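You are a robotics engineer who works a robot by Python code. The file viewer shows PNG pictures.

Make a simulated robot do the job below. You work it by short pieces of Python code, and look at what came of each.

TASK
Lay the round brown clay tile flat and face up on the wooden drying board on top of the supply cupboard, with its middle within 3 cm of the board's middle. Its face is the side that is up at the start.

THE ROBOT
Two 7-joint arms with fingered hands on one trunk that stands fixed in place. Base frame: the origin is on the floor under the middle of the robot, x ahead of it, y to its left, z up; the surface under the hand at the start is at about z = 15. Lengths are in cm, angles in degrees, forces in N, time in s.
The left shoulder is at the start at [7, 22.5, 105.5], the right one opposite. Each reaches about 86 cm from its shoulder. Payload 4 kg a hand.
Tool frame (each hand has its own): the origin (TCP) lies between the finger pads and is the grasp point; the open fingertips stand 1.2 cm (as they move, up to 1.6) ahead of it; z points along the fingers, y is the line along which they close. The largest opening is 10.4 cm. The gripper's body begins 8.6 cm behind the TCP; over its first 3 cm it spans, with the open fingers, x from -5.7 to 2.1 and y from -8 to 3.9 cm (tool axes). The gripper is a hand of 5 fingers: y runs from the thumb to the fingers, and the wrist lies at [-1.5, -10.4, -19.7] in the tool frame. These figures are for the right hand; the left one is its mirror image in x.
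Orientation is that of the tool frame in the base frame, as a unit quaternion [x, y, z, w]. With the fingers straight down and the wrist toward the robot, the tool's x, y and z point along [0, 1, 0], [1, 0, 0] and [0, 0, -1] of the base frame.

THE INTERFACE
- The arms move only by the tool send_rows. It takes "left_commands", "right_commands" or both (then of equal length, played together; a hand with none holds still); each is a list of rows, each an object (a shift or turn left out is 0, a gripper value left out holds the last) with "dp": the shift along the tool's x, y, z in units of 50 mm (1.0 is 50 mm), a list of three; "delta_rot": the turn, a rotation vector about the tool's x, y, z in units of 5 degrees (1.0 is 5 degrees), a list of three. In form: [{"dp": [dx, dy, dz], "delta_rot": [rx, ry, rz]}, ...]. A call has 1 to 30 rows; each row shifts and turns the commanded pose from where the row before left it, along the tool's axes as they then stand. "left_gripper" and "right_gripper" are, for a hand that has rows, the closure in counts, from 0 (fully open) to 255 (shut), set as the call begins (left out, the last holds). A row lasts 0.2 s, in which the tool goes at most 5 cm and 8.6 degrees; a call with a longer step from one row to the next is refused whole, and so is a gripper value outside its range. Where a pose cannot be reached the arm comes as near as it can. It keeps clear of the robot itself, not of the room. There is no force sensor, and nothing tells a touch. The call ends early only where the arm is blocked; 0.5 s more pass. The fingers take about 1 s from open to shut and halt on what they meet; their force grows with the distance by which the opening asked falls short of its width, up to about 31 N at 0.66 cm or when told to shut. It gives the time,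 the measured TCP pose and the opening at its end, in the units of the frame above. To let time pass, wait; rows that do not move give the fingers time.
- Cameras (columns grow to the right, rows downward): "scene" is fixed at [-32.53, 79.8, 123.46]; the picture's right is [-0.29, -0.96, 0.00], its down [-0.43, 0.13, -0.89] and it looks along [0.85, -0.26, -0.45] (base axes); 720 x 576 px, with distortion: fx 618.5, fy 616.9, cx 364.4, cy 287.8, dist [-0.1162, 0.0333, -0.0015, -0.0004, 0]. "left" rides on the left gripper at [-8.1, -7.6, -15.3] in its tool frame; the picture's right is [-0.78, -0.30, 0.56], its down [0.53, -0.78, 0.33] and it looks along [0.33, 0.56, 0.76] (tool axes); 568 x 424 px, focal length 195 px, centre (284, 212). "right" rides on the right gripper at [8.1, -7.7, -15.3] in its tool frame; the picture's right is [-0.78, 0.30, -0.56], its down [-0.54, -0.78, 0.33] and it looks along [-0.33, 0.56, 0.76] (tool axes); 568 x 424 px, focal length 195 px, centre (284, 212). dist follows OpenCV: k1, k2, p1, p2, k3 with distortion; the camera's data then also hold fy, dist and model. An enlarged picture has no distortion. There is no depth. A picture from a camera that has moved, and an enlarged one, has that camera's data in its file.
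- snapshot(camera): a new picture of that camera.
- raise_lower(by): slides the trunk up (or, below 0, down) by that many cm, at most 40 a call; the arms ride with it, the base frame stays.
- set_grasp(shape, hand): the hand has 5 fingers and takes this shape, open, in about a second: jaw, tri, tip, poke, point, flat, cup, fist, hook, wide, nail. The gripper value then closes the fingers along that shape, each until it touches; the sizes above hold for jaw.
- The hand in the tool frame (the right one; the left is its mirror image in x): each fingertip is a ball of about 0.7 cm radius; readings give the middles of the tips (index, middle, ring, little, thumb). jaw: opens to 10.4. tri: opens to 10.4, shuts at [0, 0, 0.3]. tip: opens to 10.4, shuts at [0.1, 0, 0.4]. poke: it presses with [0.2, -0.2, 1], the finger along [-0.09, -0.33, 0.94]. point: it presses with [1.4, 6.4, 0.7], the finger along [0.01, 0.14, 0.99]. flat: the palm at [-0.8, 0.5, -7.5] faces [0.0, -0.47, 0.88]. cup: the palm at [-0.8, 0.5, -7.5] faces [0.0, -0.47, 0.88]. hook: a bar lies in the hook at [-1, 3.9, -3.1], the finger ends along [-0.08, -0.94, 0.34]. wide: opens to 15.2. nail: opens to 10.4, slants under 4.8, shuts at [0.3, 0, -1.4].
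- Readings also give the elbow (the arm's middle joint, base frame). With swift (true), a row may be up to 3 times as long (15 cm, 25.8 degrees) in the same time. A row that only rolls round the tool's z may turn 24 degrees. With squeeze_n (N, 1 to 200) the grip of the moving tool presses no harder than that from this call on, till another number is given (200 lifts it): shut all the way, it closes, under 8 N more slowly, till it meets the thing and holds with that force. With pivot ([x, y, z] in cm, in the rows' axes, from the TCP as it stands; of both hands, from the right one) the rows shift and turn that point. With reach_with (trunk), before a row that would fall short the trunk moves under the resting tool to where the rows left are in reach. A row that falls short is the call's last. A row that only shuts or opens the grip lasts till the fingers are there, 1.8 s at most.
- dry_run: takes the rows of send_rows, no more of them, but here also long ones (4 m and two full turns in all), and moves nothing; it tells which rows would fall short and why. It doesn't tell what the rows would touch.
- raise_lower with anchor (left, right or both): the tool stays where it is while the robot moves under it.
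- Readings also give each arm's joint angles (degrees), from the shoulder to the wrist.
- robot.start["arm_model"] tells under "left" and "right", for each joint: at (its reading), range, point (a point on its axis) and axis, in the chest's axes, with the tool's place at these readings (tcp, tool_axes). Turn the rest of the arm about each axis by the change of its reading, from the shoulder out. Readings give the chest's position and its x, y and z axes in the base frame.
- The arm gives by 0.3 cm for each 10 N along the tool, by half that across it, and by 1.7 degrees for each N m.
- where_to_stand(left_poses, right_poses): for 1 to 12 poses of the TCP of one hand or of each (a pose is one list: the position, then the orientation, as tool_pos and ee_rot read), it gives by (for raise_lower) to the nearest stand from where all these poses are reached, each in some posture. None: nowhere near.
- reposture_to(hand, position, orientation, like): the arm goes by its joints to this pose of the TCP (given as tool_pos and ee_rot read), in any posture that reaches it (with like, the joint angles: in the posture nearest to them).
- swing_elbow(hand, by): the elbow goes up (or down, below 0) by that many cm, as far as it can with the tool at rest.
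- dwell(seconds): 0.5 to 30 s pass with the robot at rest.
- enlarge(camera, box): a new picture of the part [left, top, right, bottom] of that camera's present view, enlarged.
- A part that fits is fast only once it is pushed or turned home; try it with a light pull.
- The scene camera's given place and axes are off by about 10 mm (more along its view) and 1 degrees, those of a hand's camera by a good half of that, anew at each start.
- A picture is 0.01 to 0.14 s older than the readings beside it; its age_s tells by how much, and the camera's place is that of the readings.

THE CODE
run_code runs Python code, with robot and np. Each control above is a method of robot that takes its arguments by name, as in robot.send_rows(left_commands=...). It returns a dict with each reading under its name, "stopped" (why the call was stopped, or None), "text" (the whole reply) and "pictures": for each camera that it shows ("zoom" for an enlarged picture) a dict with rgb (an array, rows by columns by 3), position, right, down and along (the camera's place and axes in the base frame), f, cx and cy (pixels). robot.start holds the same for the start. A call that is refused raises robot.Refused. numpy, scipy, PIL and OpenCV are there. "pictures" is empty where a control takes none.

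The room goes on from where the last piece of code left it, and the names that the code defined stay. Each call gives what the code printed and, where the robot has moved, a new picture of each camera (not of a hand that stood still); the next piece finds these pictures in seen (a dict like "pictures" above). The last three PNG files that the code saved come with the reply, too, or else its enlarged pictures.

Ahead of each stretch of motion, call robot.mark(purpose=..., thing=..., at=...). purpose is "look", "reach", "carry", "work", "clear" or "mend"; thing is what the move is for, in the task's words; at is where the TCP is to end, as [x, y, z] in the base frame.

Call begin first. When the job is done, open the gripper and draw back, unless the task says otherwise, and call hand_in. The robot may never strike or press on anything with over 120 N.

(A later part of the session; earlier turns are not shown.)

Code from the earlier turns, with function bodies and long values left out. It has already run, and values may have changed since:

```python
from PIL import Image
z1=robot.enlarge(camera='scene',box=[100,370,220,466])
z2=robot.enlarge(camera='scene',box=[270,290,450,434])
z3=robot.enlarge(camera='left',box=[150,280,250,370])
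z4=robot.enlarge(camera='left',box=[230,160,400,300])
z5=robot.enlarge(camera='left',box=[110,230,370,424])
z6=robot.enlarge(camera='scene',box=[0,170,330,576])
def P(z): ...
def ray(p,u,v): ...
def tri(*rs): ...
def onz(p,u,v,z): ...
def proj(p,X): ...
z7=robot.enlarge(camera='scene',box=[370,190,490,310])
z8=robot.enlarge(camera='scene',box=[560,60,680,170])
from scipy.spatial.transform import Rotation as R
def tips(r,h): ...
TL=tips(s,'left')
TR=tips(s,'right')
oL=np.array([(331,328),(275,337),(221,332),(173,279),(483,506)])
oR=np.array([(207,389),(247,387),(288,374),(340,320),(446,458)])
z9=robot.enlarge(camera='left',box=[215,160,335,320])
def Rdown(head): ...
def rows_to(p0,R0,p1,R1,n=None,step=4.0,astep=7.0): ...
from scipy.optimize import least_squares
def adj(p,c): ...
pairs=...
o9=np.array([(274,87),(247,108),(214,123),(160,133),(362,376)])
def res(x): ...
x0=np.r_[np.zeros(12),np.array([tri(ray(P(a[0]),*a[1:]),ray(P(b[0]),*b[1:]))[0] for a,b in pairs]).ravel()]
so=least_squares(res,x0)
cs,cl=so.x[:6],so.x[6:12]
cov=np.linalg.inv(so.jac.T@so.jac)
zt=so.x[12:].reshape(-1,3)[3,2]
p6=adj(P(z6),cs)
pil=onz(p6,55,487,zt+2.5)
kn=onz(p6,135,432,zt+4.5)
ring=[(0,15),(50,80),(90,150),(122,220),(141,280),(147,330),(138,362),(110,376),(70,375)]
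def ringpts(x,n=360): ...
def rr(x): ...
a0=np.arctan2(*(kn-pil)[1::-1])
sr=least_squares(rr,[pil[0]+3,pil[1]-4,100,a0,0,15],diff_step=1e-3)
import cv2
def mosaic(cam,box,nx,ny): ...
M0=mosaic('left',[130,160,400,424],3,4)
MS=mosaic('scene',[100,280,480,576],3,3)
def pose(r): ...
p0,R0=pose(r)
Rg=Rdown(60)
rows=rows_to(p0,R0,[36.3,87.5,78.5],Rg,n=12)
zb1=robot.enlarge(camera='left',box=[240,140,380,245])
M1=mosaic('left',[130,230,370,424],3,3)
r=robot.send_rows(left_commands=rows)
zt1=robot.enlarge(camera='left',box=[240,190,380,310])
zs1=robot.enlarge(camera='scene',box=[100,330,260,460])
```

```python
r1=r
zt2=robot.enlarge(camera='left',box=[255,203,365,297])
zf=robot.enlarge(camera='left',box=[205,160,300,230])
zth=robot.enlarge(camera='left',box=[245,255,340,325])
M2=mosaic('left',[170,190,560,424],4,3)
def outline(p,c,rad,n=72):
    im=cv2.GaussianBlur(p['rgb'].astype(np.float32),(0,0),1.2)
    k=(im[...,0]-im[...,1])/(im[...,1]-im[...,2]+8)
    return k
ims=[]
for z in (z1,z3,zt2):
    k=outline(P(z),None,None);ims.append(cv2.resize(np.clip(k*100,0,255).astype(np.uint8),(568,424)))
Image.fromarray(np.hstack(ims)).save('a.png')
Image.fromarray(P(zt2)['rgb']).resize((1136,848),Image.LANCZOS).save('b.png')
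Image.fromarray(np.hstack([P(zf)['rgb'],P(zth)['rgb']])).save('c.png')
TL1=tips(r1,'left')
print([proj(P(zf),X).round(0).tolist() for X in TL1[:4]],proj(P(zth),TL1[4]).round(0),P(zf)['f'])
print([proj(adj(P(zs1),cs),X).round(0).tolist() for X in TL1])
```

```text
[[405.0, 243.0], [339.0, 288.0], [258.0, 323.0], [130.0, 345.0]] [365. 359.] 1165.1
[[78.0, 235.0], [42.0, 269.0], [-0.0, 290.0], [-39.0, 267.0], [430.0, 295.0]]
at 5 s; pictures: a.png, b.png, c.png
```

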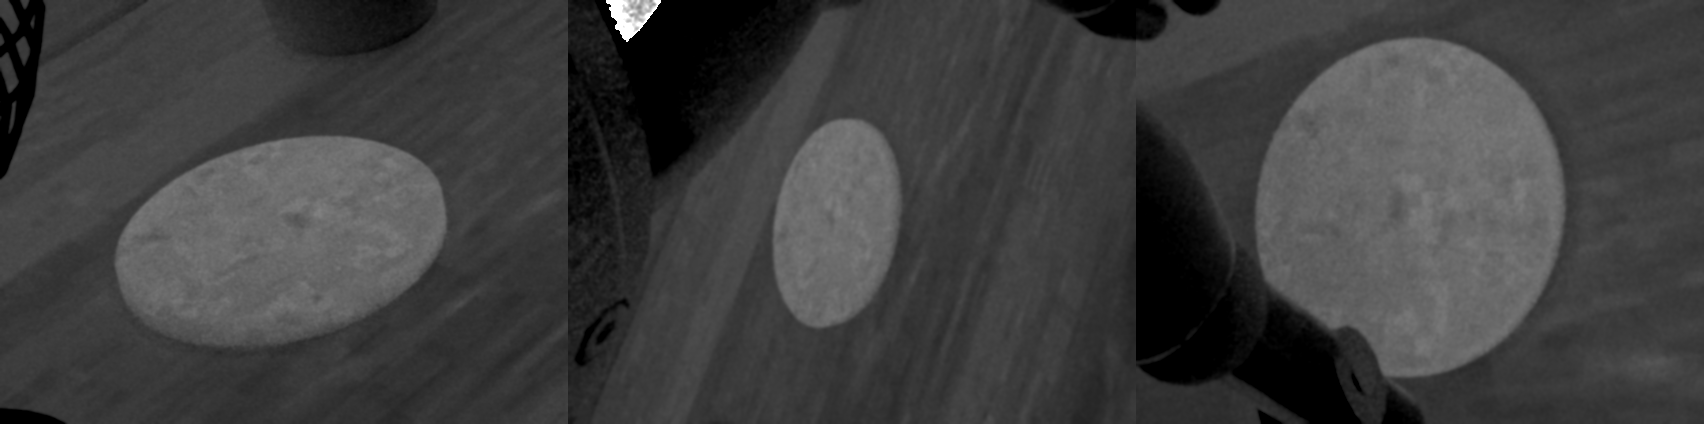

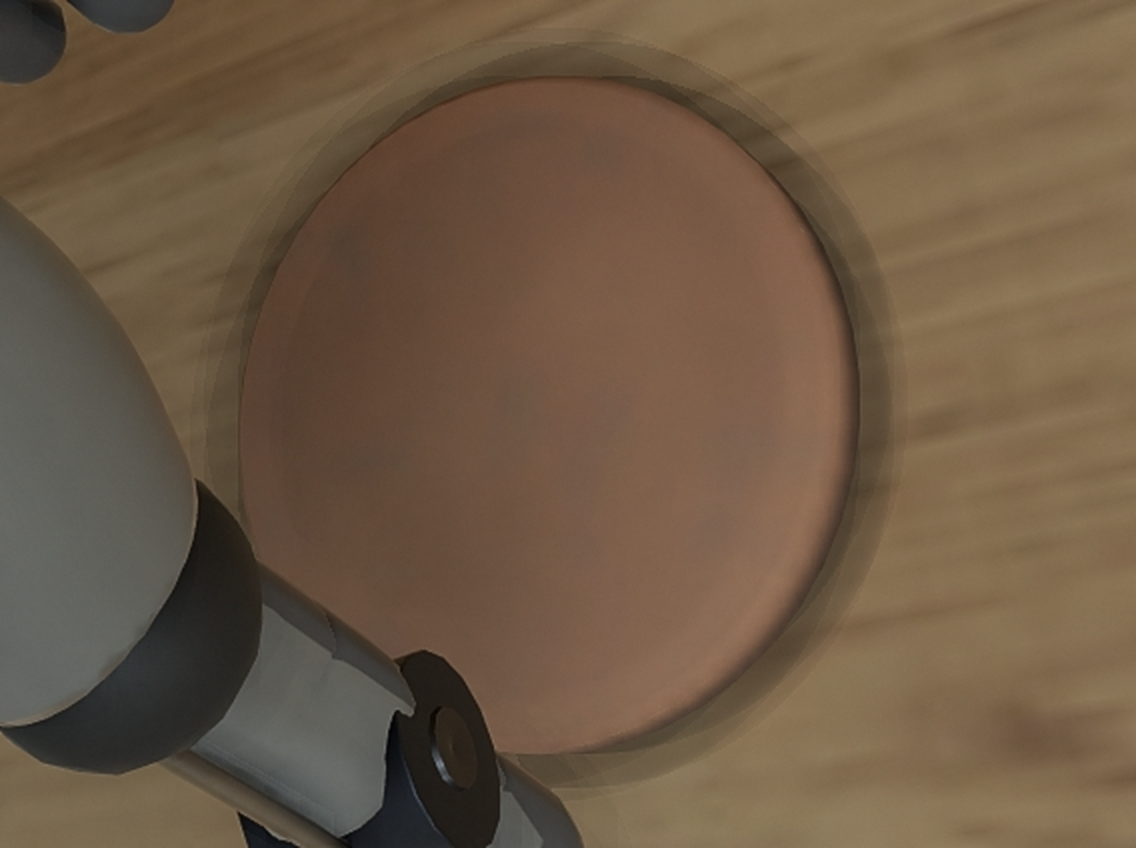

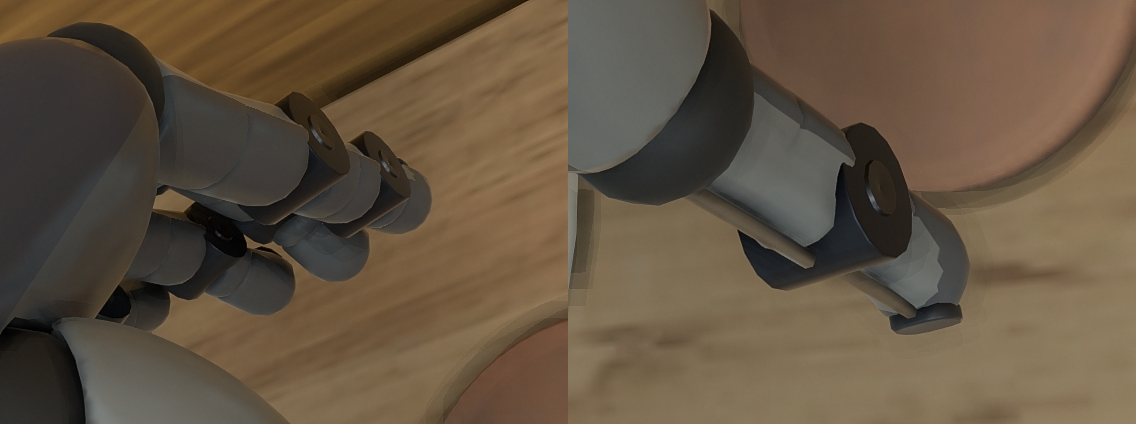

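```python
def contour(z,thr=0.88):
    p=P(z);k=outline(p,None,None);g=cv2.GaussianBlur(p['rgb'].astype(np.float32),(0,0),1.2)
    m=((k>thr)&(k<2)&(g[...,0]>35)).astype(np.uint8)
    m=cv2.morphologyEx(m,cv2.MORPH_OPEN,np.ones((5,5),np.uint8))
    c=max(cv2.findContours(m,cv2.RETR_EXTERNAL,cv2.CHAIN_APPROX_NONE)[0],key=cv2.contourArea)[:,0].astype(float)
    return c[::max(1,len(c)//60)]+0.5
C1=contour(z1,.85);C3=contour(z3,.92);C2=contour(zt2,.92)
C2=C2[~((C2[:,0]<262)&(C2[:,1]>255))]
def projN(p,X):
    X=np.array(X,float)-p['position'];w=X@p['along']
    return np.c_[p['cx']+p['f']*(X@p['right'])/w,p['cy']+p['f']*(X@p['down'])/w]
def tilepts(t):
    cx,cy,z0,rad,h,fl=t
    th=np.linspace(0,2*np.pi,120,endpoint=False);out=[]
    for a in np.linspace(0,np.pi/2,6):
        for zz in (z0+h-fl+fl*np.sin(a),z0+fl-fl*np.sin(a)):
            rr_=rad-fl+fl*np.cos(a);out.append(np.c_[cx+rr_*np.cos(th),cy+rr_*np.sin(th),np.full(120,zz)])
    return np.vstack(out)
def normals(C):
    e=cv2.fitEllipse(C.astype(np.float32));c=np.array(e[0]);a=np.radians(e[2]);Rm=np.array([[np.cos(a),-np.sin(a)],[np.sin(a),np.cos(a)]])
    l=(C-c)@Rm;n=(l/(np.array(e[1])/2)**2)@Rm.T;return n/np.linalg.norm(n,axis=1)[:,None]
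N1,N2,N3=normals(C1),normals(C2),normals(C3)
def sil(p,t,C,N):
    uv=projN(p,tilepts(t));return (uv@N.T).max(0)-(C*N).sum(1)
def ortho(M,c,zp,x0=10,x1=65,y0=40,y1=105,k=12):
    xs,ys=np.meshgrid(np.arange(x0,x1,1/k),np.arange(y0,y1,1/k));X=np.c_[xs.ravel(),ys.ravel(),np.full(xs.size,zp)]
    out=np.zeros(xs.shape+(3,),np.uint8)
    for p in M:
        q=adj(p,c);uv=projN(q,X).astype(np.float32)-.5;u=uv[:,0].reshape(xs.shape);v=uv[:,1].reshape(xs.shape);H,W=p['rgb'].shape[:2]
        ok=(u>0)&(u<W-1)&(v>0)&(v<H-1)&(((X-q['position'])@q['along']).reshape(xs.shape)>0)
        im=cv2.remap(p['rgb'],u,v,cv2.INTER_LINEAR);out[ok]=im[ok]
    return out
O0=ortho(M0,cl,71.4);O1=ortho(M1,cl,71.4);O2=ortho(M2,cl,71.4);OS=ortho(MS,cs,71.4)
Image.fromarray(np.vstack([np.hstack([O0,O1]),np.hstack([O2,OS])])).save('a.png')
```

```text
at 5 s; pictures: a.png
```

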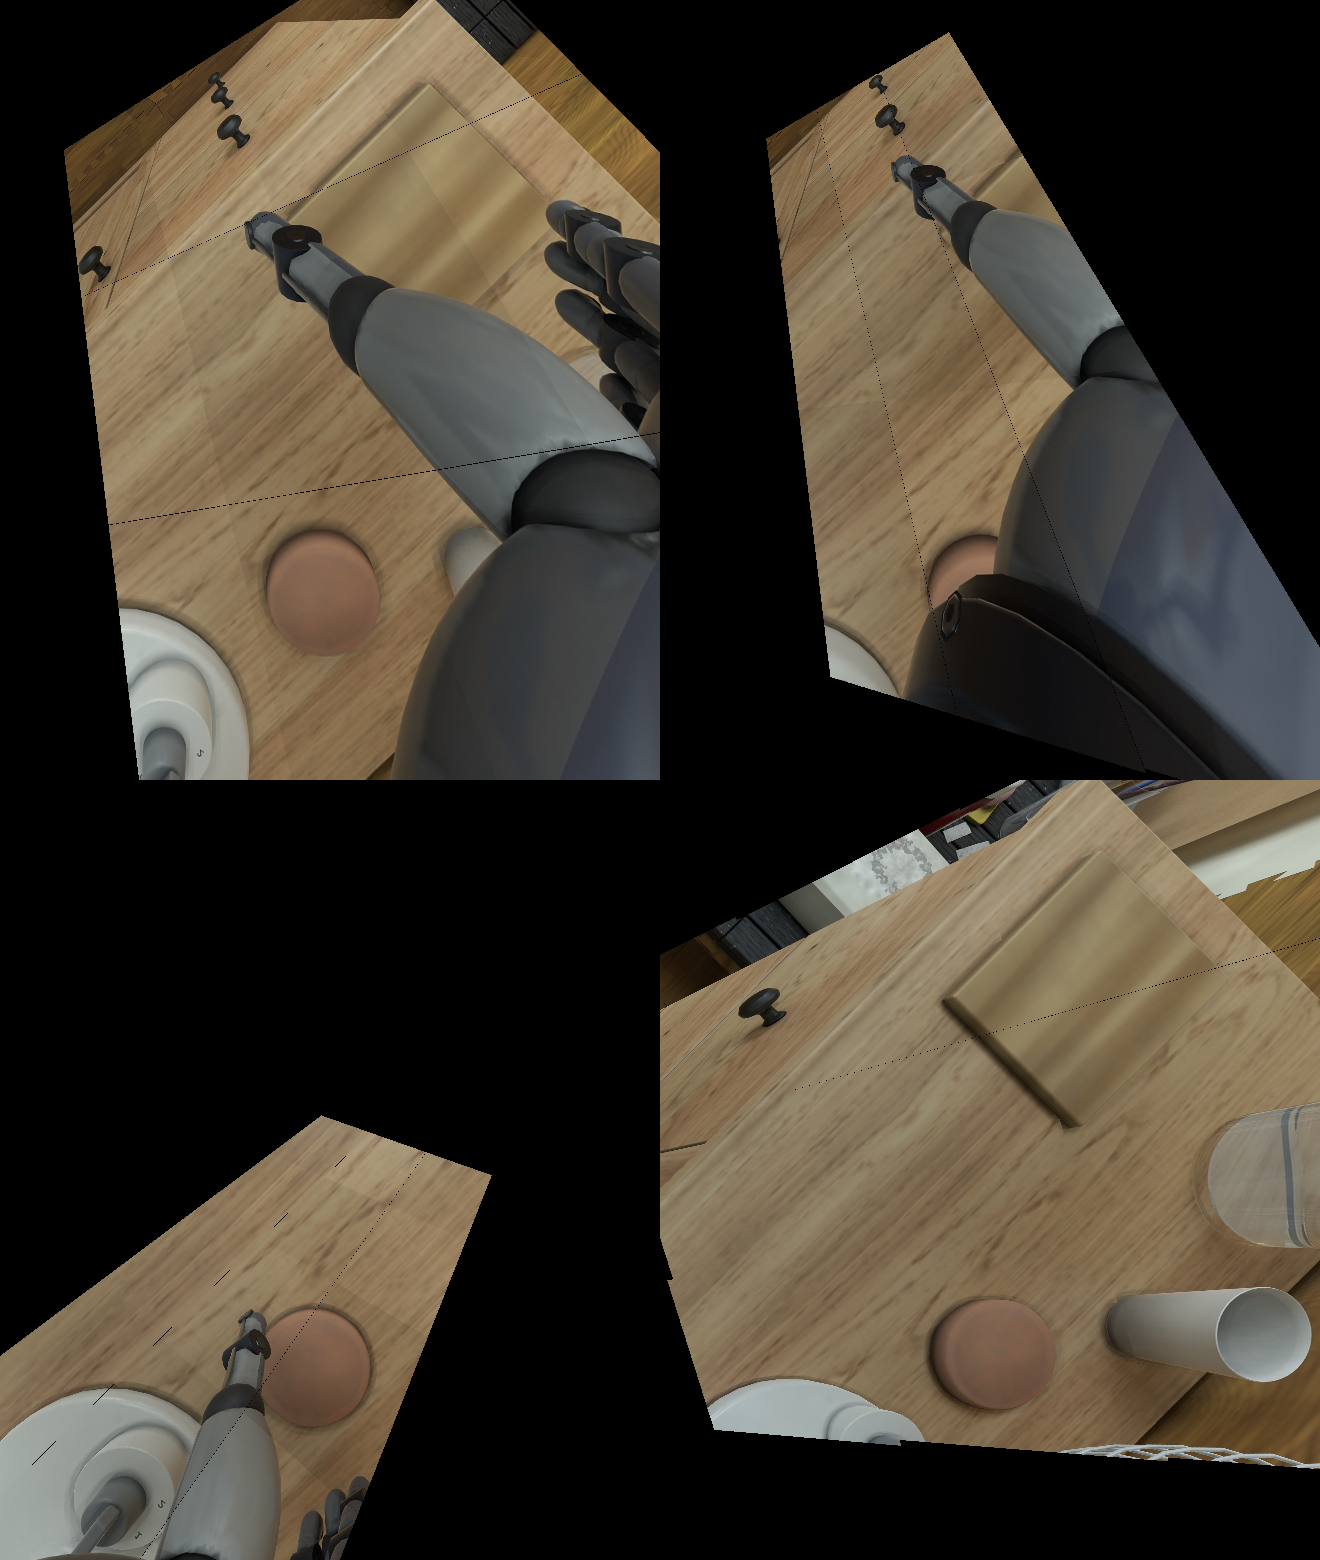

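```python
def prep(O):
    f=O.astype(np.float32);valid=(f.sum(2)>0).astype(np.uint8)
    v2=cv2.morphologyEx(valid,cv2.MORPH_CLOSE,np.ones((5,5),np.uint8))
    O=cv2.inpaint(O,(v2-valid),2,cv2.INPAINT_TELEA);f=cv2.GaussianBlur(O.astype(np.float32),(0,0),1.0)
    k=(f[...,0]-f[...,1])/(np.abs(f[...,1]-f[...,2])+8)
    wood=(v2>0)&(f[...,0]-f[...,2]>25)&(k<0.85)&(f[...,0]>80)
    g=np.log(f.mean(2)+1);g=g-cv2.GaussianBlur(g,(0,0),6)
    return g,wood
Os=[O0,O1,O2,OS];G=[prep(O) for O in Os];cams=[M0[0],M1[0],M2[0],MS[0]];cc=[cl,cl,cl,cs]
def w2(u,v): return np.array([10+u/12,40+v/12,71.4])
matches=[];W=22;S=22
for i,j in [(0,1),(0,2),(0,3),(1,2),(1,3),(2,3)]:
    n=0;dd=[]
    for v in range(W+S,780-W-S,24):
        for u in range(W+S,660-W-S,24):
            X=w2(u,v)
            if X[0]+X[1]<89 or X[0]+X[1]>143: continue
            if abs((X[0]-44)-(X[1]-57.5))/1.414<12.5 and abs((X[0]-44)+(X[1]-57.5))/1.414<11: continue
            if G[i][1][v-W:v+W,u-W:u+W].mean()<.995 or G[j][1][v-W-6:v+W+6,u-W-6:u+W+6].mean()<.995: continue
            c=cv2.matchTemplate(G[j][0][v-W-S:v+W+S,u-W-S:u+W+S],G[i][0][v-W:v+W,u-W:u+W],cv2.TM_CCOEFF_NORMED)
            b,a=np.unravel_index(c.argmax(),c.shape)
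            if c.max()<.75 or min(a,b)==0 or max(a,b)==2*S: continue
            da=.5*(c[b,a-1]-c[b,a+1])/(c[b,a-1]-2*c[b,a]+c[b,a+1]);db=.5*(c[b-1,a]-c[b+1,a])/(c[b-1,a]-2*c[b,a]+c[b+1,a])
            Y=w2(u+a-S+da,v+b-S+db)
            matches.append((i,j,proj(adj(cams[i],cc[i]),X),proj(adj(cams[j],cc[j]),Y)));dd.append(Y-X)
    print(i,j,len(dd),np.median(dd,0).round(2) if dd else '')
mi=np.array([m[0] for m in matches]);mj=np.array([m[1] for m in matches]);ma=np.array([m[2] for m in matches]);mb=np.array([m[3] for m in matches])
def onzN(p,uv,z):
    d=p['along']+np.outer((uv[:,0]-p['cx'])/p['f'],p['right'])+np.outer((uv[:,1]-p['cy'])/p['f'],p['down'])
    return p['position']+d*((z-p['position'][2])/d[:,2])[:,None]
of=np.array([(396,199),(332,245),(261,281)]);os1=np.array([(86,236),(50,270),(432,293)])
def res2(x,usef=1.0):
    cs_,cl_,t=x[:6],x[6:12],x[12:18];e=x[18:36].reshape(3,6);r=[]
    r+=list(cs_/np.array([.7,.7,1.2,.7,.7,.7]));r+=list(cl_/np.array([.4,.4,.6,.4,.4,.4]));r+=list((e/np.array([.07,.07,.07,.1,.1,.1])).ravel())
    for Y,o in zip(TL,oL): r+=list((proj(adj(P(z7),cs_),Y)-o)/8)
    for Y,o in zip(TR,oR): r+=list((proj(adj(P(z8),cs_),Y)-o)/8)
    for Y,o in zip(TL1[[0,1,4]],os1): r+=list((proj(adj(P(zs1),cs_),Y)-o)/5)
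    for Y,o in zip(TL1[:3],of): r+=list(usef*(proj(adj(P(zf),cl_),Y)-o)/10)
    r+=list(usef*(proj(adj(P(zth),cl_),TL1[4])-(348,275))/20)
    Q=[adj(cams[k],cl_+e[k]) for k in range(3)]+[adj(cams[3],cs_)]
    A=np.zeros((len(mi),3));B=A.copy()
    for k in range(4):
        if (mi==k).any(): A[mi==k]=onzN(Q[k],ma[mi==k],t[2])
        if (mj==k).any(): B[mj==k]=onzN(Q[k],mb[mj==k],t[2])
    r+=list((A-B)[:,:2].ravel()/.15)
    r+=list(sil(adj(P(z1),cs_),t,C1,N1)/4);r+=list(sil(adj(P(z3),cl_+e[0]),t,C3,N3)/3);r+=list(sil(adj(P(zt2),cl_+e[2]),t,C2,N2)/3)
    r+=[(t[5]-.45)/.15]
    return np.array(r)
for usef in (1.0,0.0):
    so2=least_squares(res2,np.r_[cs,cl,36.3,87.7,71.3,4.55,1.2,.45,np.zeros(18)],loss='soft_l1',args=(usef,))
    x=so2.x;print(x[:6].round(2),x[6:12].round(2),x[12:18].round(2),so2.cost,np.sqrt(np.diag(np.linalg.inv(so2.jac.T@so2.jac)))[12:18].round(2))
    print([proj(adj(P(zf),x[6:12]),Y).round(0).tolist() for Y in TL1[:3]],proj(adj(P(zth),x[6:12]),TL1[4]).round(0),[proj(adj(P(zs1),x[:6]),Y).round(0).tolist() for Y in TL1[[0,1,4]]])
    if usef: X2=x.copy()
```

```text
0 1 69 [0.07 0.28 0.  ]
0 2 39 [-0.46  0.01  0.  ]
0 3 93 [ 0.28 -0.52  0.  ]
1 2 23 [-0.55 -0.33  0.  ]
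1 3 75 [ 0.22 -0.81  0.  ]
2 3 50 [ 0.7 -0.6  0. ]
[-0.36 -0.28  0.43  0.37 -0.14  0.61] [ 0.05  0.64 -1.01 -0.59  0.31  0.05] [36.15 87.76 71.96  4.46  1.38  0.72] 131.50303668962607 [0.12 0.08 0.12 0.02 0.05 0.06]
[[399.0, 202.0], [336.0, 245.0], [258.0, 280.0]] [347. 261.] [[85.0, 234.0], [49.0, 267.0], [434.0, 293.0]]
[-0.39 -0.28  0.48  0.38 -0.13  0.6 ] [-0.04  0.74 -1.06 -0.59  0.31  0.05] [36.02 87.73 72.08  4.44  1.37  0.72] 130.89690142731334 [0.23 0.09 0.21 0.03 0.05 0.06]
[[403.0, 197.0], [341.0, 240.0], [263.0, 274.0]] [353. 252.] [[84.0, 234.0], [48.0, 267.0], [434.0, 294.0]]
at 5 s; pictures: none, as the robot has not moved
```

```python
cs,cl,tile=X2[:6],X2[6:12],X2[12:18]
p1,R1=pose(r1)
tg=np.array([36.26,87.69,73.25])
robot.mark(purpose='reach',thing='round brown clay tile',at=tg.tolist())
d=R1.inv().apply(tg-p1)/5
rows=[{'dp':(d*f).tolist(),'delta_rot':[0,0,0]} for f in (.4,.3,.2,.1)]
r2=robot.send_rows(left_commands=rows);print(r2['text'])
za=robot.enlarge(camera='left',box=[215,160,365,320])
zb=robot.enlarge(camera='scene',box=[95,370,215,466])
T=tips(r2,'left');print(T.round(2), (np.linalg.norm(T[:,:2]-tile[:2],axis=1)-tile[3]-.7).round(2))
```

```text
time: 6.0
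left_tool_pos: [36.44, 87.75, 73.21]
left_ee_rot: [0.259, 0.966, -0.002, -0.002]
left_opening: 10.37
left_shape: jaw
left_fingertips: [[-0.59, 5.79, 0.33], [1.06, 5.91, 0.38], [2.77, 6.01, -0.07], [4.28, 5.72, -2.0], [-0.01, -5.88, 0.3]]
left_joint angles: [-34.9, 96.2, 14.4, 40.6, 99.2, -44.9, 16.4]
left_elbow: [10.82, 55.31, 97.29]
right_tool_pos: [54.85, 8.75, 89.91]
right_ee_rot: [0.707, 0.707, -0.001, 0.0]
right_opening: 10.36
right_shape: jaw
right_fingertips: [[0.62, 5.87, 0.3], [-1.06, 5.94, 0.33], [-2.76, 5.9, -0.04], [-4.28, 5.75, -1.92], [-0.01, -5.87, 0.2]]
right_joint angles: [103.4, 3.8, -80.5, 85.0, -114.3, 95.1, -102.0]
right_elbow: [39.22, -22.69, 102.95]
left joints allow a turn about the tool's z of: [20.0, -40.0]
trunk travel left (down, up): [-45.0, 49.0]
chest position: [-0.1, 0.03, 95.23]
chest axes: [[1.0, 0.0, -0.0001], [0.0, 1.0, -0.0003], [0.0001, 0.0003, 1.0]]
[[39.85 92.47 72.85]
 [38.48 93.4  72.8 ]
 [37.05 94.34 73.26]
 [35.61 94.85 75.19]
 [33.51 82.65 72.94]] [0.83 0.94 1.48 1.95 0.6 ]
at 6 s; pictures: scene, left, 095_zoom.png, 096_zoom.png
```

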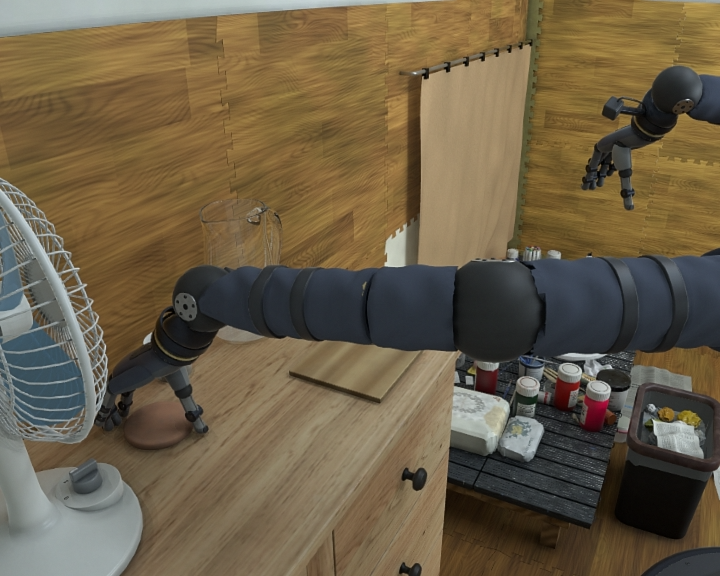

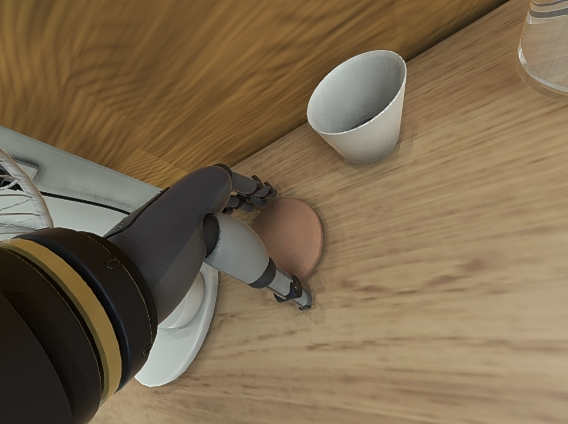

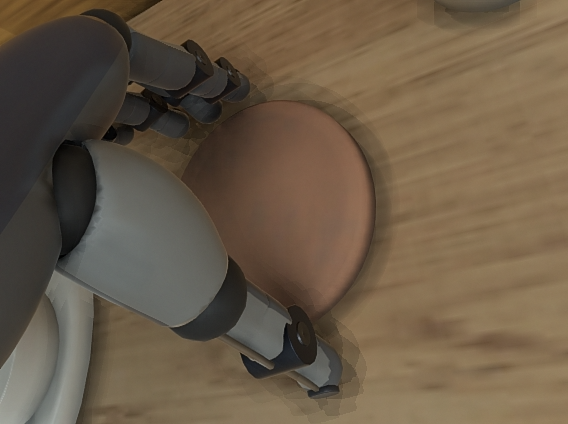

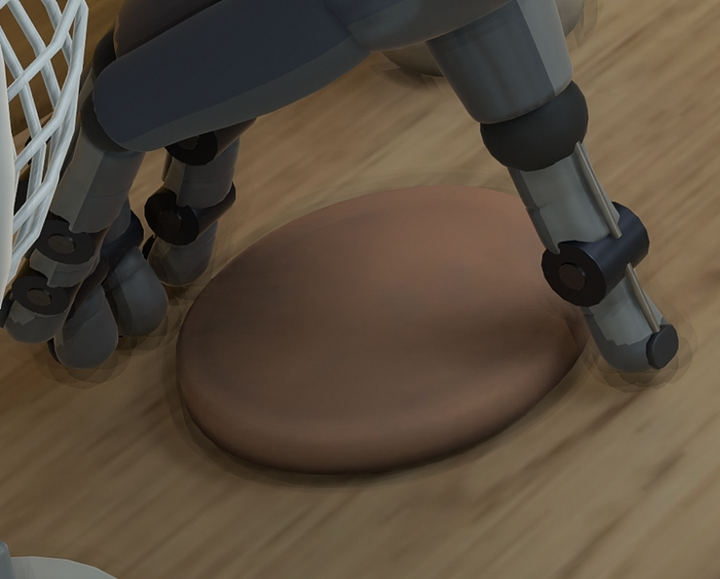

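```python
Z={'dp':[0,0,0],'delta_rot':[0,0,0]}
r3=robot.send_rows(left_commands=[Z],left_gripper=255,squeeze_n=8);print(r3['text'])
za=robot.enlarge(camera='left',box=[215,160,365,320])
zb=robot.enlarge(camera='scene',box=[95,370,215,466])
T=tips(r3,'left');print(T.round(2), (np.linalg.norm(T[:,:2]-tile[:2],axis=1)-tile[3]-.7).round(2))
```

```text
time: 7.3
left_tool_pos: [36.4, 87.82, 73.24]
left_ee_rot: [0.259, 0.966, -0.001, -0.001]
left_opening: 8.37
left_shape: jaw
left_fingertips: [[-0.66, 4.9, 0.41], [1.1, 4.84, 0.39], [2.75, 4.43, -0.05], [4.34, 4.48, -1.44], [0.01, -4.91, 0.26]]
left_joint angles: [-34.8, 96.2, 14.3, 40.7, 99.1, -44.9, 16.5]
left_elbow: [10.82, 55.31, 97.29]
right_tool_pos: [54.84, 8.74, 89.91]
right_ee_rot: [0.707, 0.707, -0.001, 0.0]
right_opening: 10.36
right_shape: jaw
right_fingertips: [[0.62, 5.87, 0.3], [-1.06, 5.94, 0.33], [-2.76, 5.9, -0.04], [-4.28, 5.75, -1.92], [-0.01, -5.87, 0.2]]
right_joint angles: [103.4, 3.8, -80.5, 85.0, -114.3, 95.1, -102.0]
right_elbow: [39.22, -22.69, 102.95]
left joints allow a turn about the tool's z of: [20.0, -40.0]
trunk travel left (down, up): [-45.0, 49.0]
chest position: [-0.02, -0.1, 95.15]
chest axes: [[1.0, 0.0, 0.0], [0.0, 1.0, -0.0001], [0.0, 0.0001, 1.0]]
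[[39.42 91.73 72.82]
 [37.87 92.56 72.84]
 [36.24 93.03 73.28]
 [34.89 93.87 74.68]
 [33.93 83.57 72.99]] [-0.01 -0.06  0.11  1.08 -0.42]
at 7 s; pictures: scene, left, 099_zoom.png, 100_zoom.png
```

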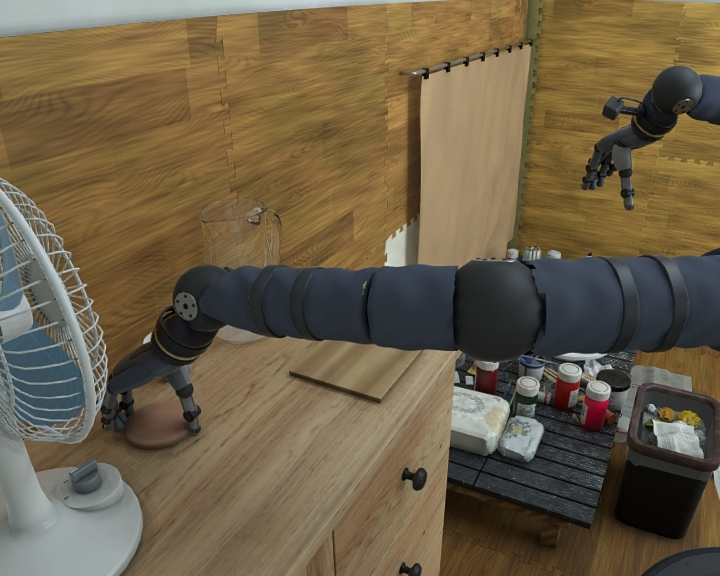

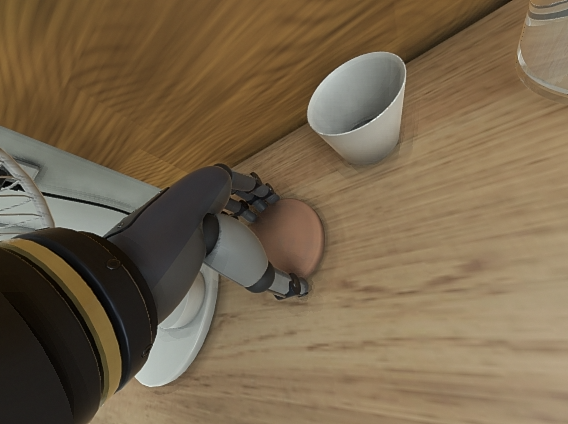

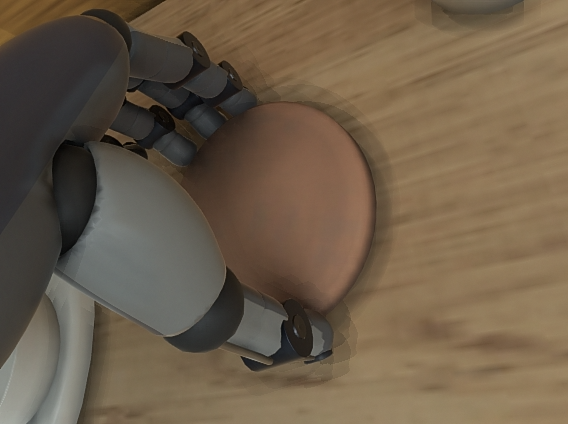

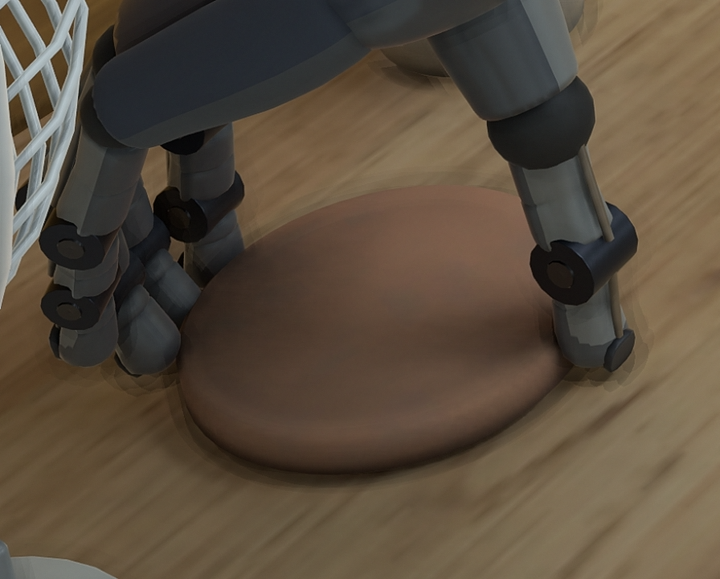

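```python
robot.mark(purpose='carry',thing='round brown clay tile',at=[36.4,87.8,77.2])
rows=[{'dp':[0,0,-h/5],'delta_rot':[0,0,0]} for h in (.4,.7,.9,1.0,1.0)]
r4=robot.send_rows(left_commands=rows);print(r4['text'])
za4=robot.enlarge(camera='left',box=[215,160,365,320])
zb4=robot.enlarge(camera='scene',box=[90,350,220,454])
```

```text
time: 8.7
left_tool_pos: [36.33, 87.78, 77.26]
left_ee_rot: [0.259, 0.966, -0.001, -0.001]
left_opening: 8.22
left_shape: jaw
left_fingertips: [[-0.66, 4.9, 0.41], [1.1, 4.84, 0.39], [2.75, 4.43, -0.05], [4.34, 4.48, -1.44], [-0.02, -4.82, 0.3]]
left_joint angles: [-22.8, 95.7, 13.5, 41.3, 90.7, -52.2, 16.4]
left_elbow: [10.15, 55.3, 97.9]
right_tool_pos: [54.85, 8.75, 89.9]
right_ee_rot: [0.707, 0.707, -0.001, 0.0]
right_opening: 10.36
right_shape: jaw
right_fingertips: [[0.62, 5.87, 0.3], [-1.06, 5.94, 0.33], [-2.76, 5.9, -0.04], [-4.28, 5.75, -1.92], [-0.01, -5.87, 0.2]]
right_joint angles: [103.4, 3.8, -80.5, 85.0, -114.3, 95.1, -102.0]
right_elbow: [39.22, -22.69, 102.95]
left joints allow a turn about the tool's z of: [20.0, -50.0]
trunk travel left (down, up): [-45.0, 49.0]
chest position: [-0.01, -0.07, 95.15]
chest axes: [[1.0, 0.0, -0.0001], [0.0, 1.0, -0.0004], [0.0001, 0.0004, 1.0]]
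at 9 s; pictures: scene, left, 103_zoom.png, 104_zoom.png
```

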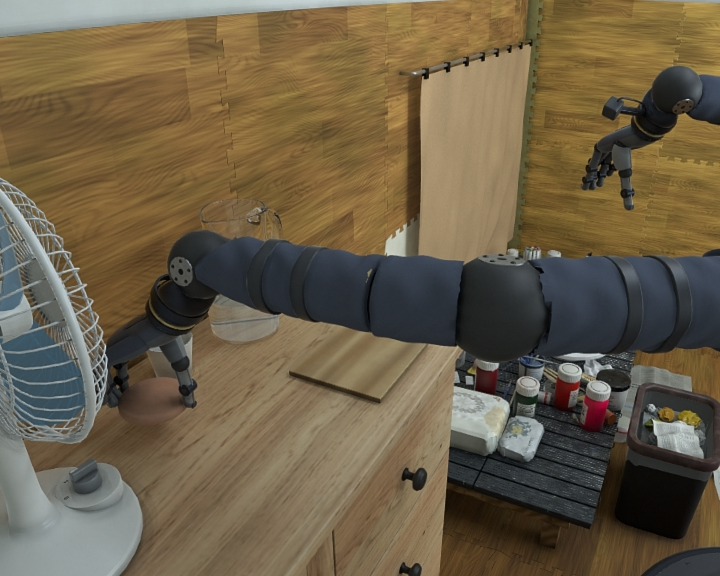

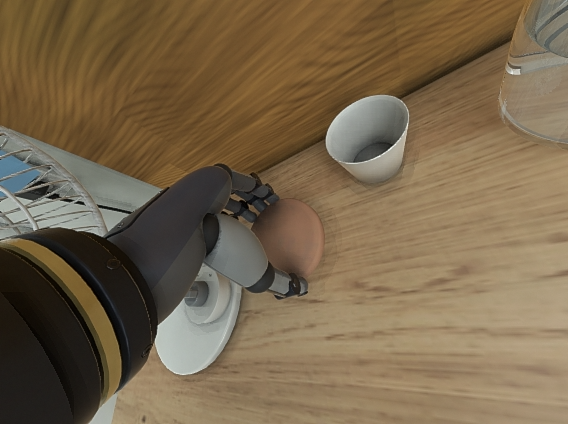

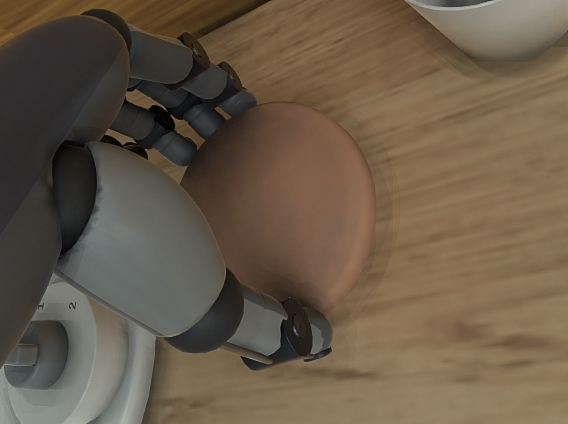

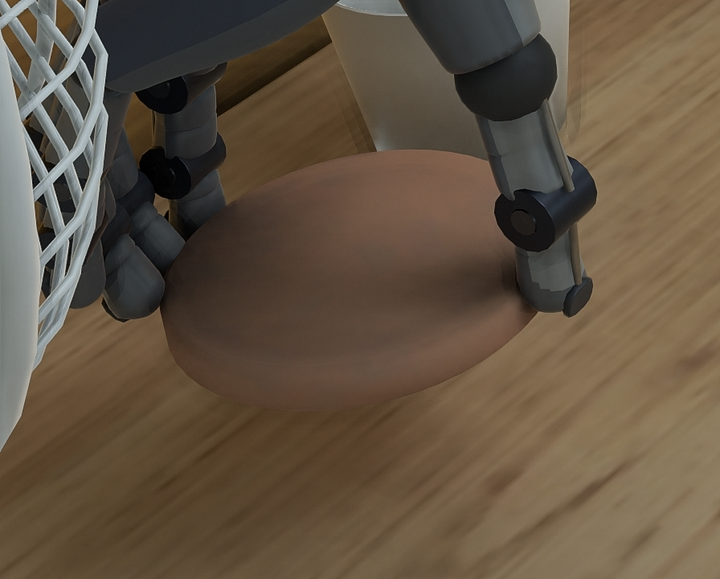

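```python
zt=tile[2];p2=adj(P(z2),cs)
for (ub,vb),(ut,vt) in [((441,453),(441,434)),((78,340),(78,323))]:
    b=onz(p2,ub,vb,zt);o,d=ray(p2,ut,vt);t=((b-o)[:2]@d[:2])/(d[:2]@d[:2]);print('thickness',(o+t*d)[2]-zt)
print(tri(ray(p2,631,204),ray(adj(P(z4),cl),331,132),ray(adj(P(zb1),cl),267,162)))
zb_=zt+0.8
c=np.array([onz(p2,u,v,zb_) for u,v in [(306,121),(632,204),(441,434),(78,323)]]);print(c.round(2),c.mean(0).round(2))
B=c.mean(0)
p3,R3=pose(r3);off=R3.inv().apply(np.array([tile[0],tile[1]+.05,zt])-p3);print(off.round(2))
Rp=Rdown(45)
place=B-Rp.apply(off);print(place.round(2))
p4,R4=pose(r4)
above=place+[0,0,2.2]
# smooth carry: eased start and stop, sinking a little at the end
n=12;u=np.linspace(0,1,n+1);e=0.5*(1-np.cos(np.pi*u))*.6+.4*u
rv=(R4.inv()*Rp).as_rotvec()
pts=[np.r_[p4[:2]+(above-p4)[:2]*k, p4[2]+0.8*np.sin(np.pi*k)+(above[2]-p4[2])*k**3] for k in e]
Rs=[R4*R.from_rotvec(rv*k) for k in e]
rows=sum([rows_to(pts[i],Rs[i],pts[i+1],Rs[i+1],n=1) for i in range(n)],[])
print([round(np.linalg.norm(x['dp'])*5,1) for x in rows]);print(robot.dry_run(left_commands=rows)['text'])
```

```text
thickness 0.7987744481203833
thickness 0.7442366416731119
(array([44.62, 46.69, 72.7 ]), [0.09, 0.11, 0.09])
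[[55.02 57.23 72.76]
 [44.61 46.74 72.76]
 [32.7  58.61 72.76]
 [43.12 69.18 72.76]] [43.86 57.94 72.76]
[ 0.21 -0.13  1.28]
[44.11 57.88 74.04]
[np.float64(1.3), np.float64(2.0), np.float64(2.5), np.float64(3.0), np.float64(3.3), np.float64(3.4), np.float64(3.4), np.float64(3.3), np.float64(3.0), np.float64(2.5), np.float64(2.0), np.float64(1.4)]
every row is in reach
left fingertips at the last pose, as now bent (base frame): [[48.1, 60.8, 75.9], [46.9, 62.0, 75.9], [45.4, 62.8, 76.3], [44.3, 64.0, 77.7], [40.8, 54.3, 76.0]]
at 9 s; pictures: scene
```

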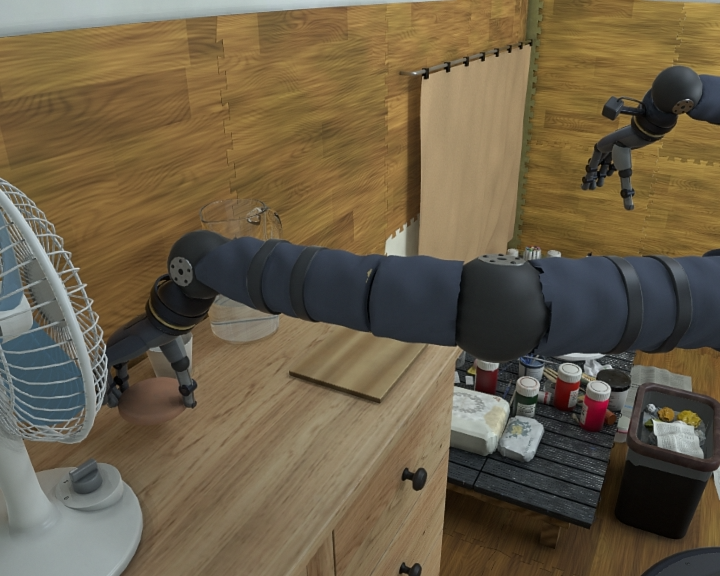

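```python
ctrl=np.array([35.5,68.])
pts=[np.r_[(1-k)**2*p4[:2]+2*k*(1-k)*ctrl+k*k*above[:2], p4[2]+0.8*np.sin(np.pi*k)+(above[2]-p4[2])*k**3] for k in e]
rows=sum([rows_to(pts[i],Rs[i],pts[i+1],Rs[i+1],n=1) for i in range(n)],[])
dr=robot.dry_run(left_commands=rows)['text'];print(dr)
assert 'every row is in reach' in dr
robot.mark(purpose='carry',thing='round brown clay tile',at=place.round(1).tolist())
r5=robot.send_rows(left_commands=rows);print(r5['text'])
za5=robot.enlarge(camera='left',box=[180,140,420,340])
zb5=robot.enlarge(camera='scene',box=[270,290,450,434])
```

```text
every row is in reach
left fingertips at the last pose, as now bent (base frame): [[48.1, 60.8, 75.9], [46.9, 62.0, 75.9], [45.4, 62.8, 76.3], [44.4, 64.0, 77.7], [40.8, 54.3, 76.0]]
time: 11.5
left_tool_pos: [44.19, 57.76, 76.22]
left_ee_rot: [0.38, 0.925, 0.001, 0.0]
left_opening: 8.21
left_shape: jaw
left_fingertips: [[-0.67, 4.76, 0.34], [1.1, 4.84, 0.39], [2.75, 4.43, -0.05], [4.34, 4.48, -1.44], [-0.02, -4.82, 0.3]]
left_joint angles: [-10.8, 70.5, 28.5, 108.3, 46.7, -88.0, 49.0]
left_elbow: [6.98, 54.25, 84.9]
right_tool_pos: [54.88, 8.74, 89.89]
right_ee_rot: [0.707, 0.707, -0.001, 0.0]
right_opening: 10.36
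right_shape: jaw
right_fingertips: [[0.62, 5.87, 0.3], [-1.06, 5.94, 0.33], [-2.76, 5.9, -0.04], [-4.28, 5.75, -1.92], [-0.01, -5.87, 0.2]]
right_joint angles: [103.2, 3.9, -80.6, 85.2, -114.5, 95.0, -101.8]
right_elbow: [39.16, -22.62, 103.16]
left joints allow a turn about the tool's z of: [130.0, -50.0]
trunk travel left (down, up): [-45.0, 49.0]
chest position: [0.01, -0.01, 95.3]
chest axes: [[1.0, 0.0, -0.0004], [0.0, 1.0, -0.0003], [0.0004, 0.0003, 1.0]]
at 11 s; pictures: scene, left, 110_zoom.png, 111_zoom.png
```

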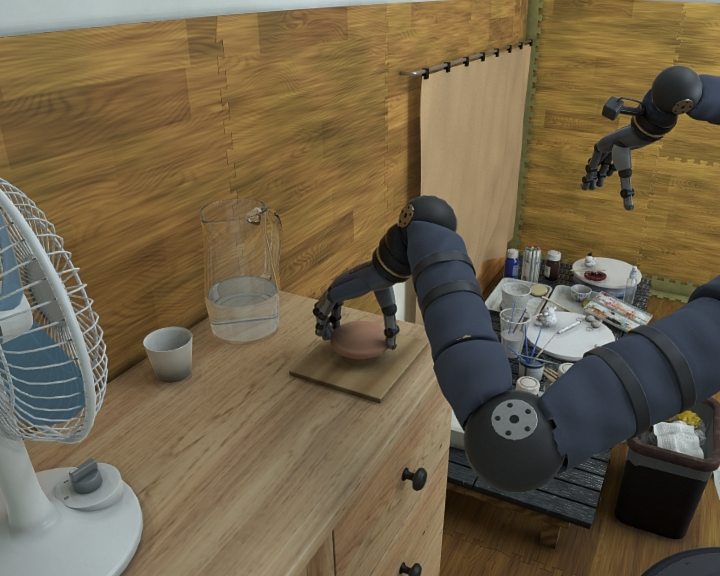

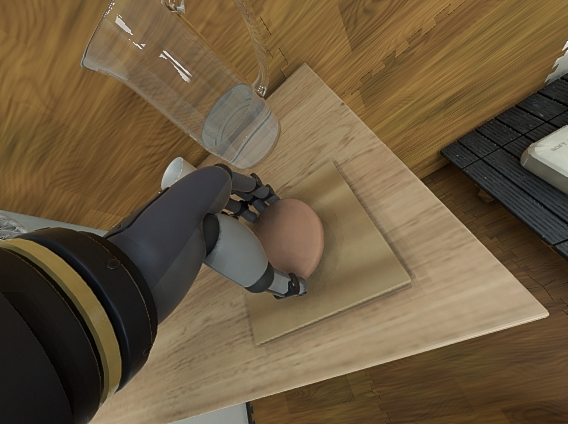

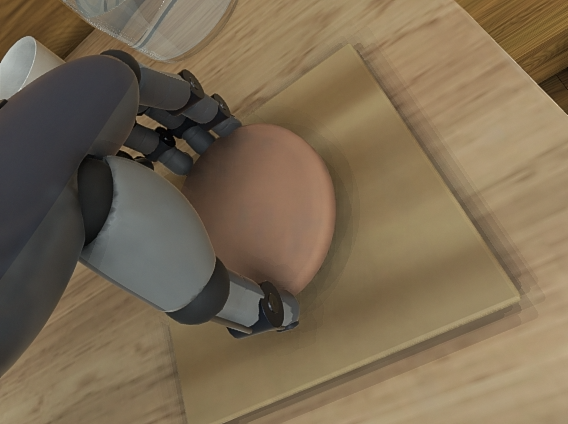

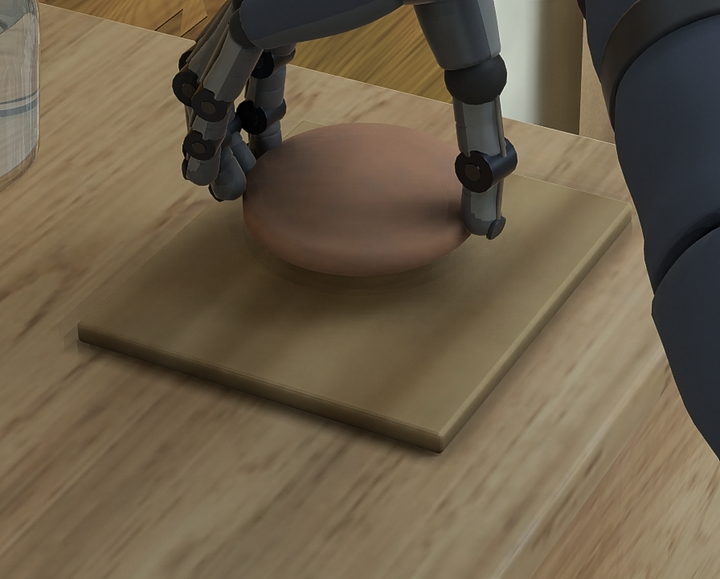

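```python
pa=adj(P(za5),cl);print(onz(pa,350,43,zb_).round(2),onz(pa,519,297,zb_).round(2))
p5,R5=pose(r5)
tg=place+[0,0,-0.08]
d=R5.inv().apply(tg-p5)/5
rows=[{'dp':(d*f).tolist(),'delta_rot':[0,0,0]} for f in (.38,.3,.2,.12)]
r6=robot.send_rows(left_commands=rows);print(r6['text'][:330])
za6=robot.enlarge(camera='left',box=[215,160,365,320])
zb6=robot.enlarge(camera='scene',box=[300,310,420,406])
```

```text
[55.02 57.28 72.76] [44.47 46.75 72.76]
time: 12.5
left_tool_pos: [44.23, 57.91, 74.29]
left_ee_rot: [0.381, 0.925, 0.001, 0.002]
left_opening: 8.25
left_shape: jaw
left_fingertips: [[-0.53, 4.83, 0.46], [1.1, 4.84, 0.39], [2.75, 4.43, -0.05], [4.34, 4.48, -1.44], [-0.02, -4.82, 0.3]]
left_joint angles: [-12.0, 68.2, 27.8, 108.1, 44.5, -85.8, 48.7]
left_elbow: [6.39,
at 13 s; pictures: scene, left, 114_zoom.png, 115_zoom.png
```

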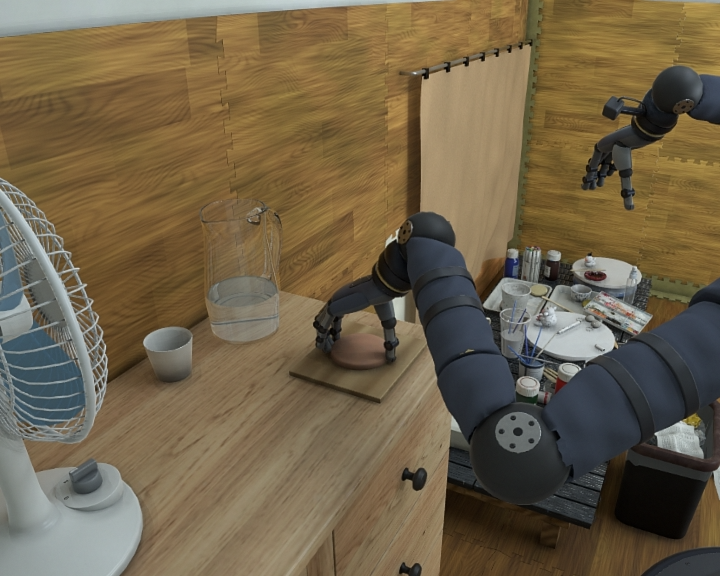

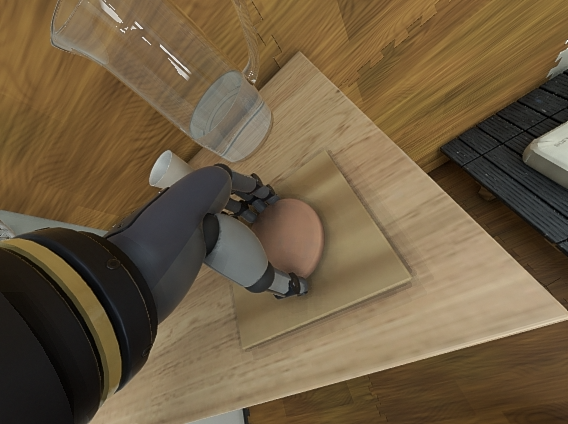

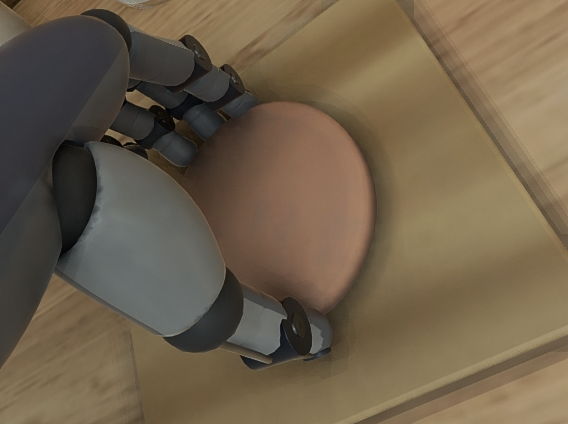

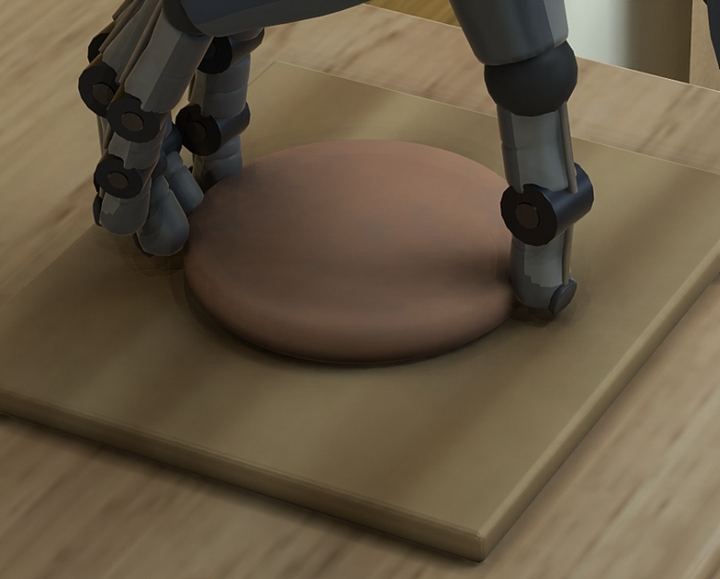

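```python
end=np.array([36.,49.5,87.])
robot.mark(purpose='clear',thing='round brown clay tile',at=end.tolist())
r7=robot.send_rows(left_commands=[Z],left_gripper=0);print(r7['text'][:300])
assert r7['left_opening']>10
p7,R7=pose(r7)
way=[p7,p7+[0,0,1.2],p7+[0,0,3.4],p7+[-.7,-.7,6.2],p7+[-2.4,-2.4,8.8],p7+[-4.8,-4.8,10.9],p7+[-6.9,-7,12.2],end]
rows=sum([rows_to(way[i],R7,way[i+1],R7,n=1) for i in range(len(way)-1)],[])
dr=robot.dry_run(left_commands=rows)['text'];print(dr)
assert 'every row is in reach' in dr
r8=robot.send_rows(left_commands=rows);print(r8['text'][:300])
za8=robot.enlarge(camera='left',box=[200,130,380,290])
zb8=robot.enlarge(camera='scene',box=[270,290,450,434])
```

```text
time: 13.9
left_tool_pos: [44.21, 57.94, 74.07]
left_ee_rot: [0.381, 0.925, 0.001, 0.001]
left_opening: 10.28
left_shape: jaw
left_fingertips: [[-0.64, 5.74, 0.3], [1.1, 6.02, 0.42], [2.8, 5.87, -0.04], [4.32, 5.66, -1.95], [-0.06, -5.88, 0.19]]
left_joint angles: [-12.1, 68.1, 27.7, 108.1, 44.3, -8
every row is in reach
left fingertips at the last pose, as now bent (base frame): [[40.5, 53.1, 86.7], [39.4, 54.5, 86.6], [38.1, 55.6, 87.0], [36.9, 56.5, 88.9], [31.7, 45.2, 86.8]]
time: 15.7
left_tool_pos: [35.88, 49.42, 86.96]
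left_ee_rot: [0.381, 0.924, 0.003, 0.001]
left_opening: 9.91
left_shape: jaw
left_fingertips: [[-0.64, 5.74, 0.3], [1.1, 6.02, 0.42], [2.8, 5.87, -0.04], [4.31, 5.6, -1.89], [-0.05, -6.02, 0.17]]
left_joint angles: [-15.4, 73.1, 52.1, 129.4, 60.2, -113
at 16 s; pictures: scene, left, 120_zoom.png, 121_zoom.png
```

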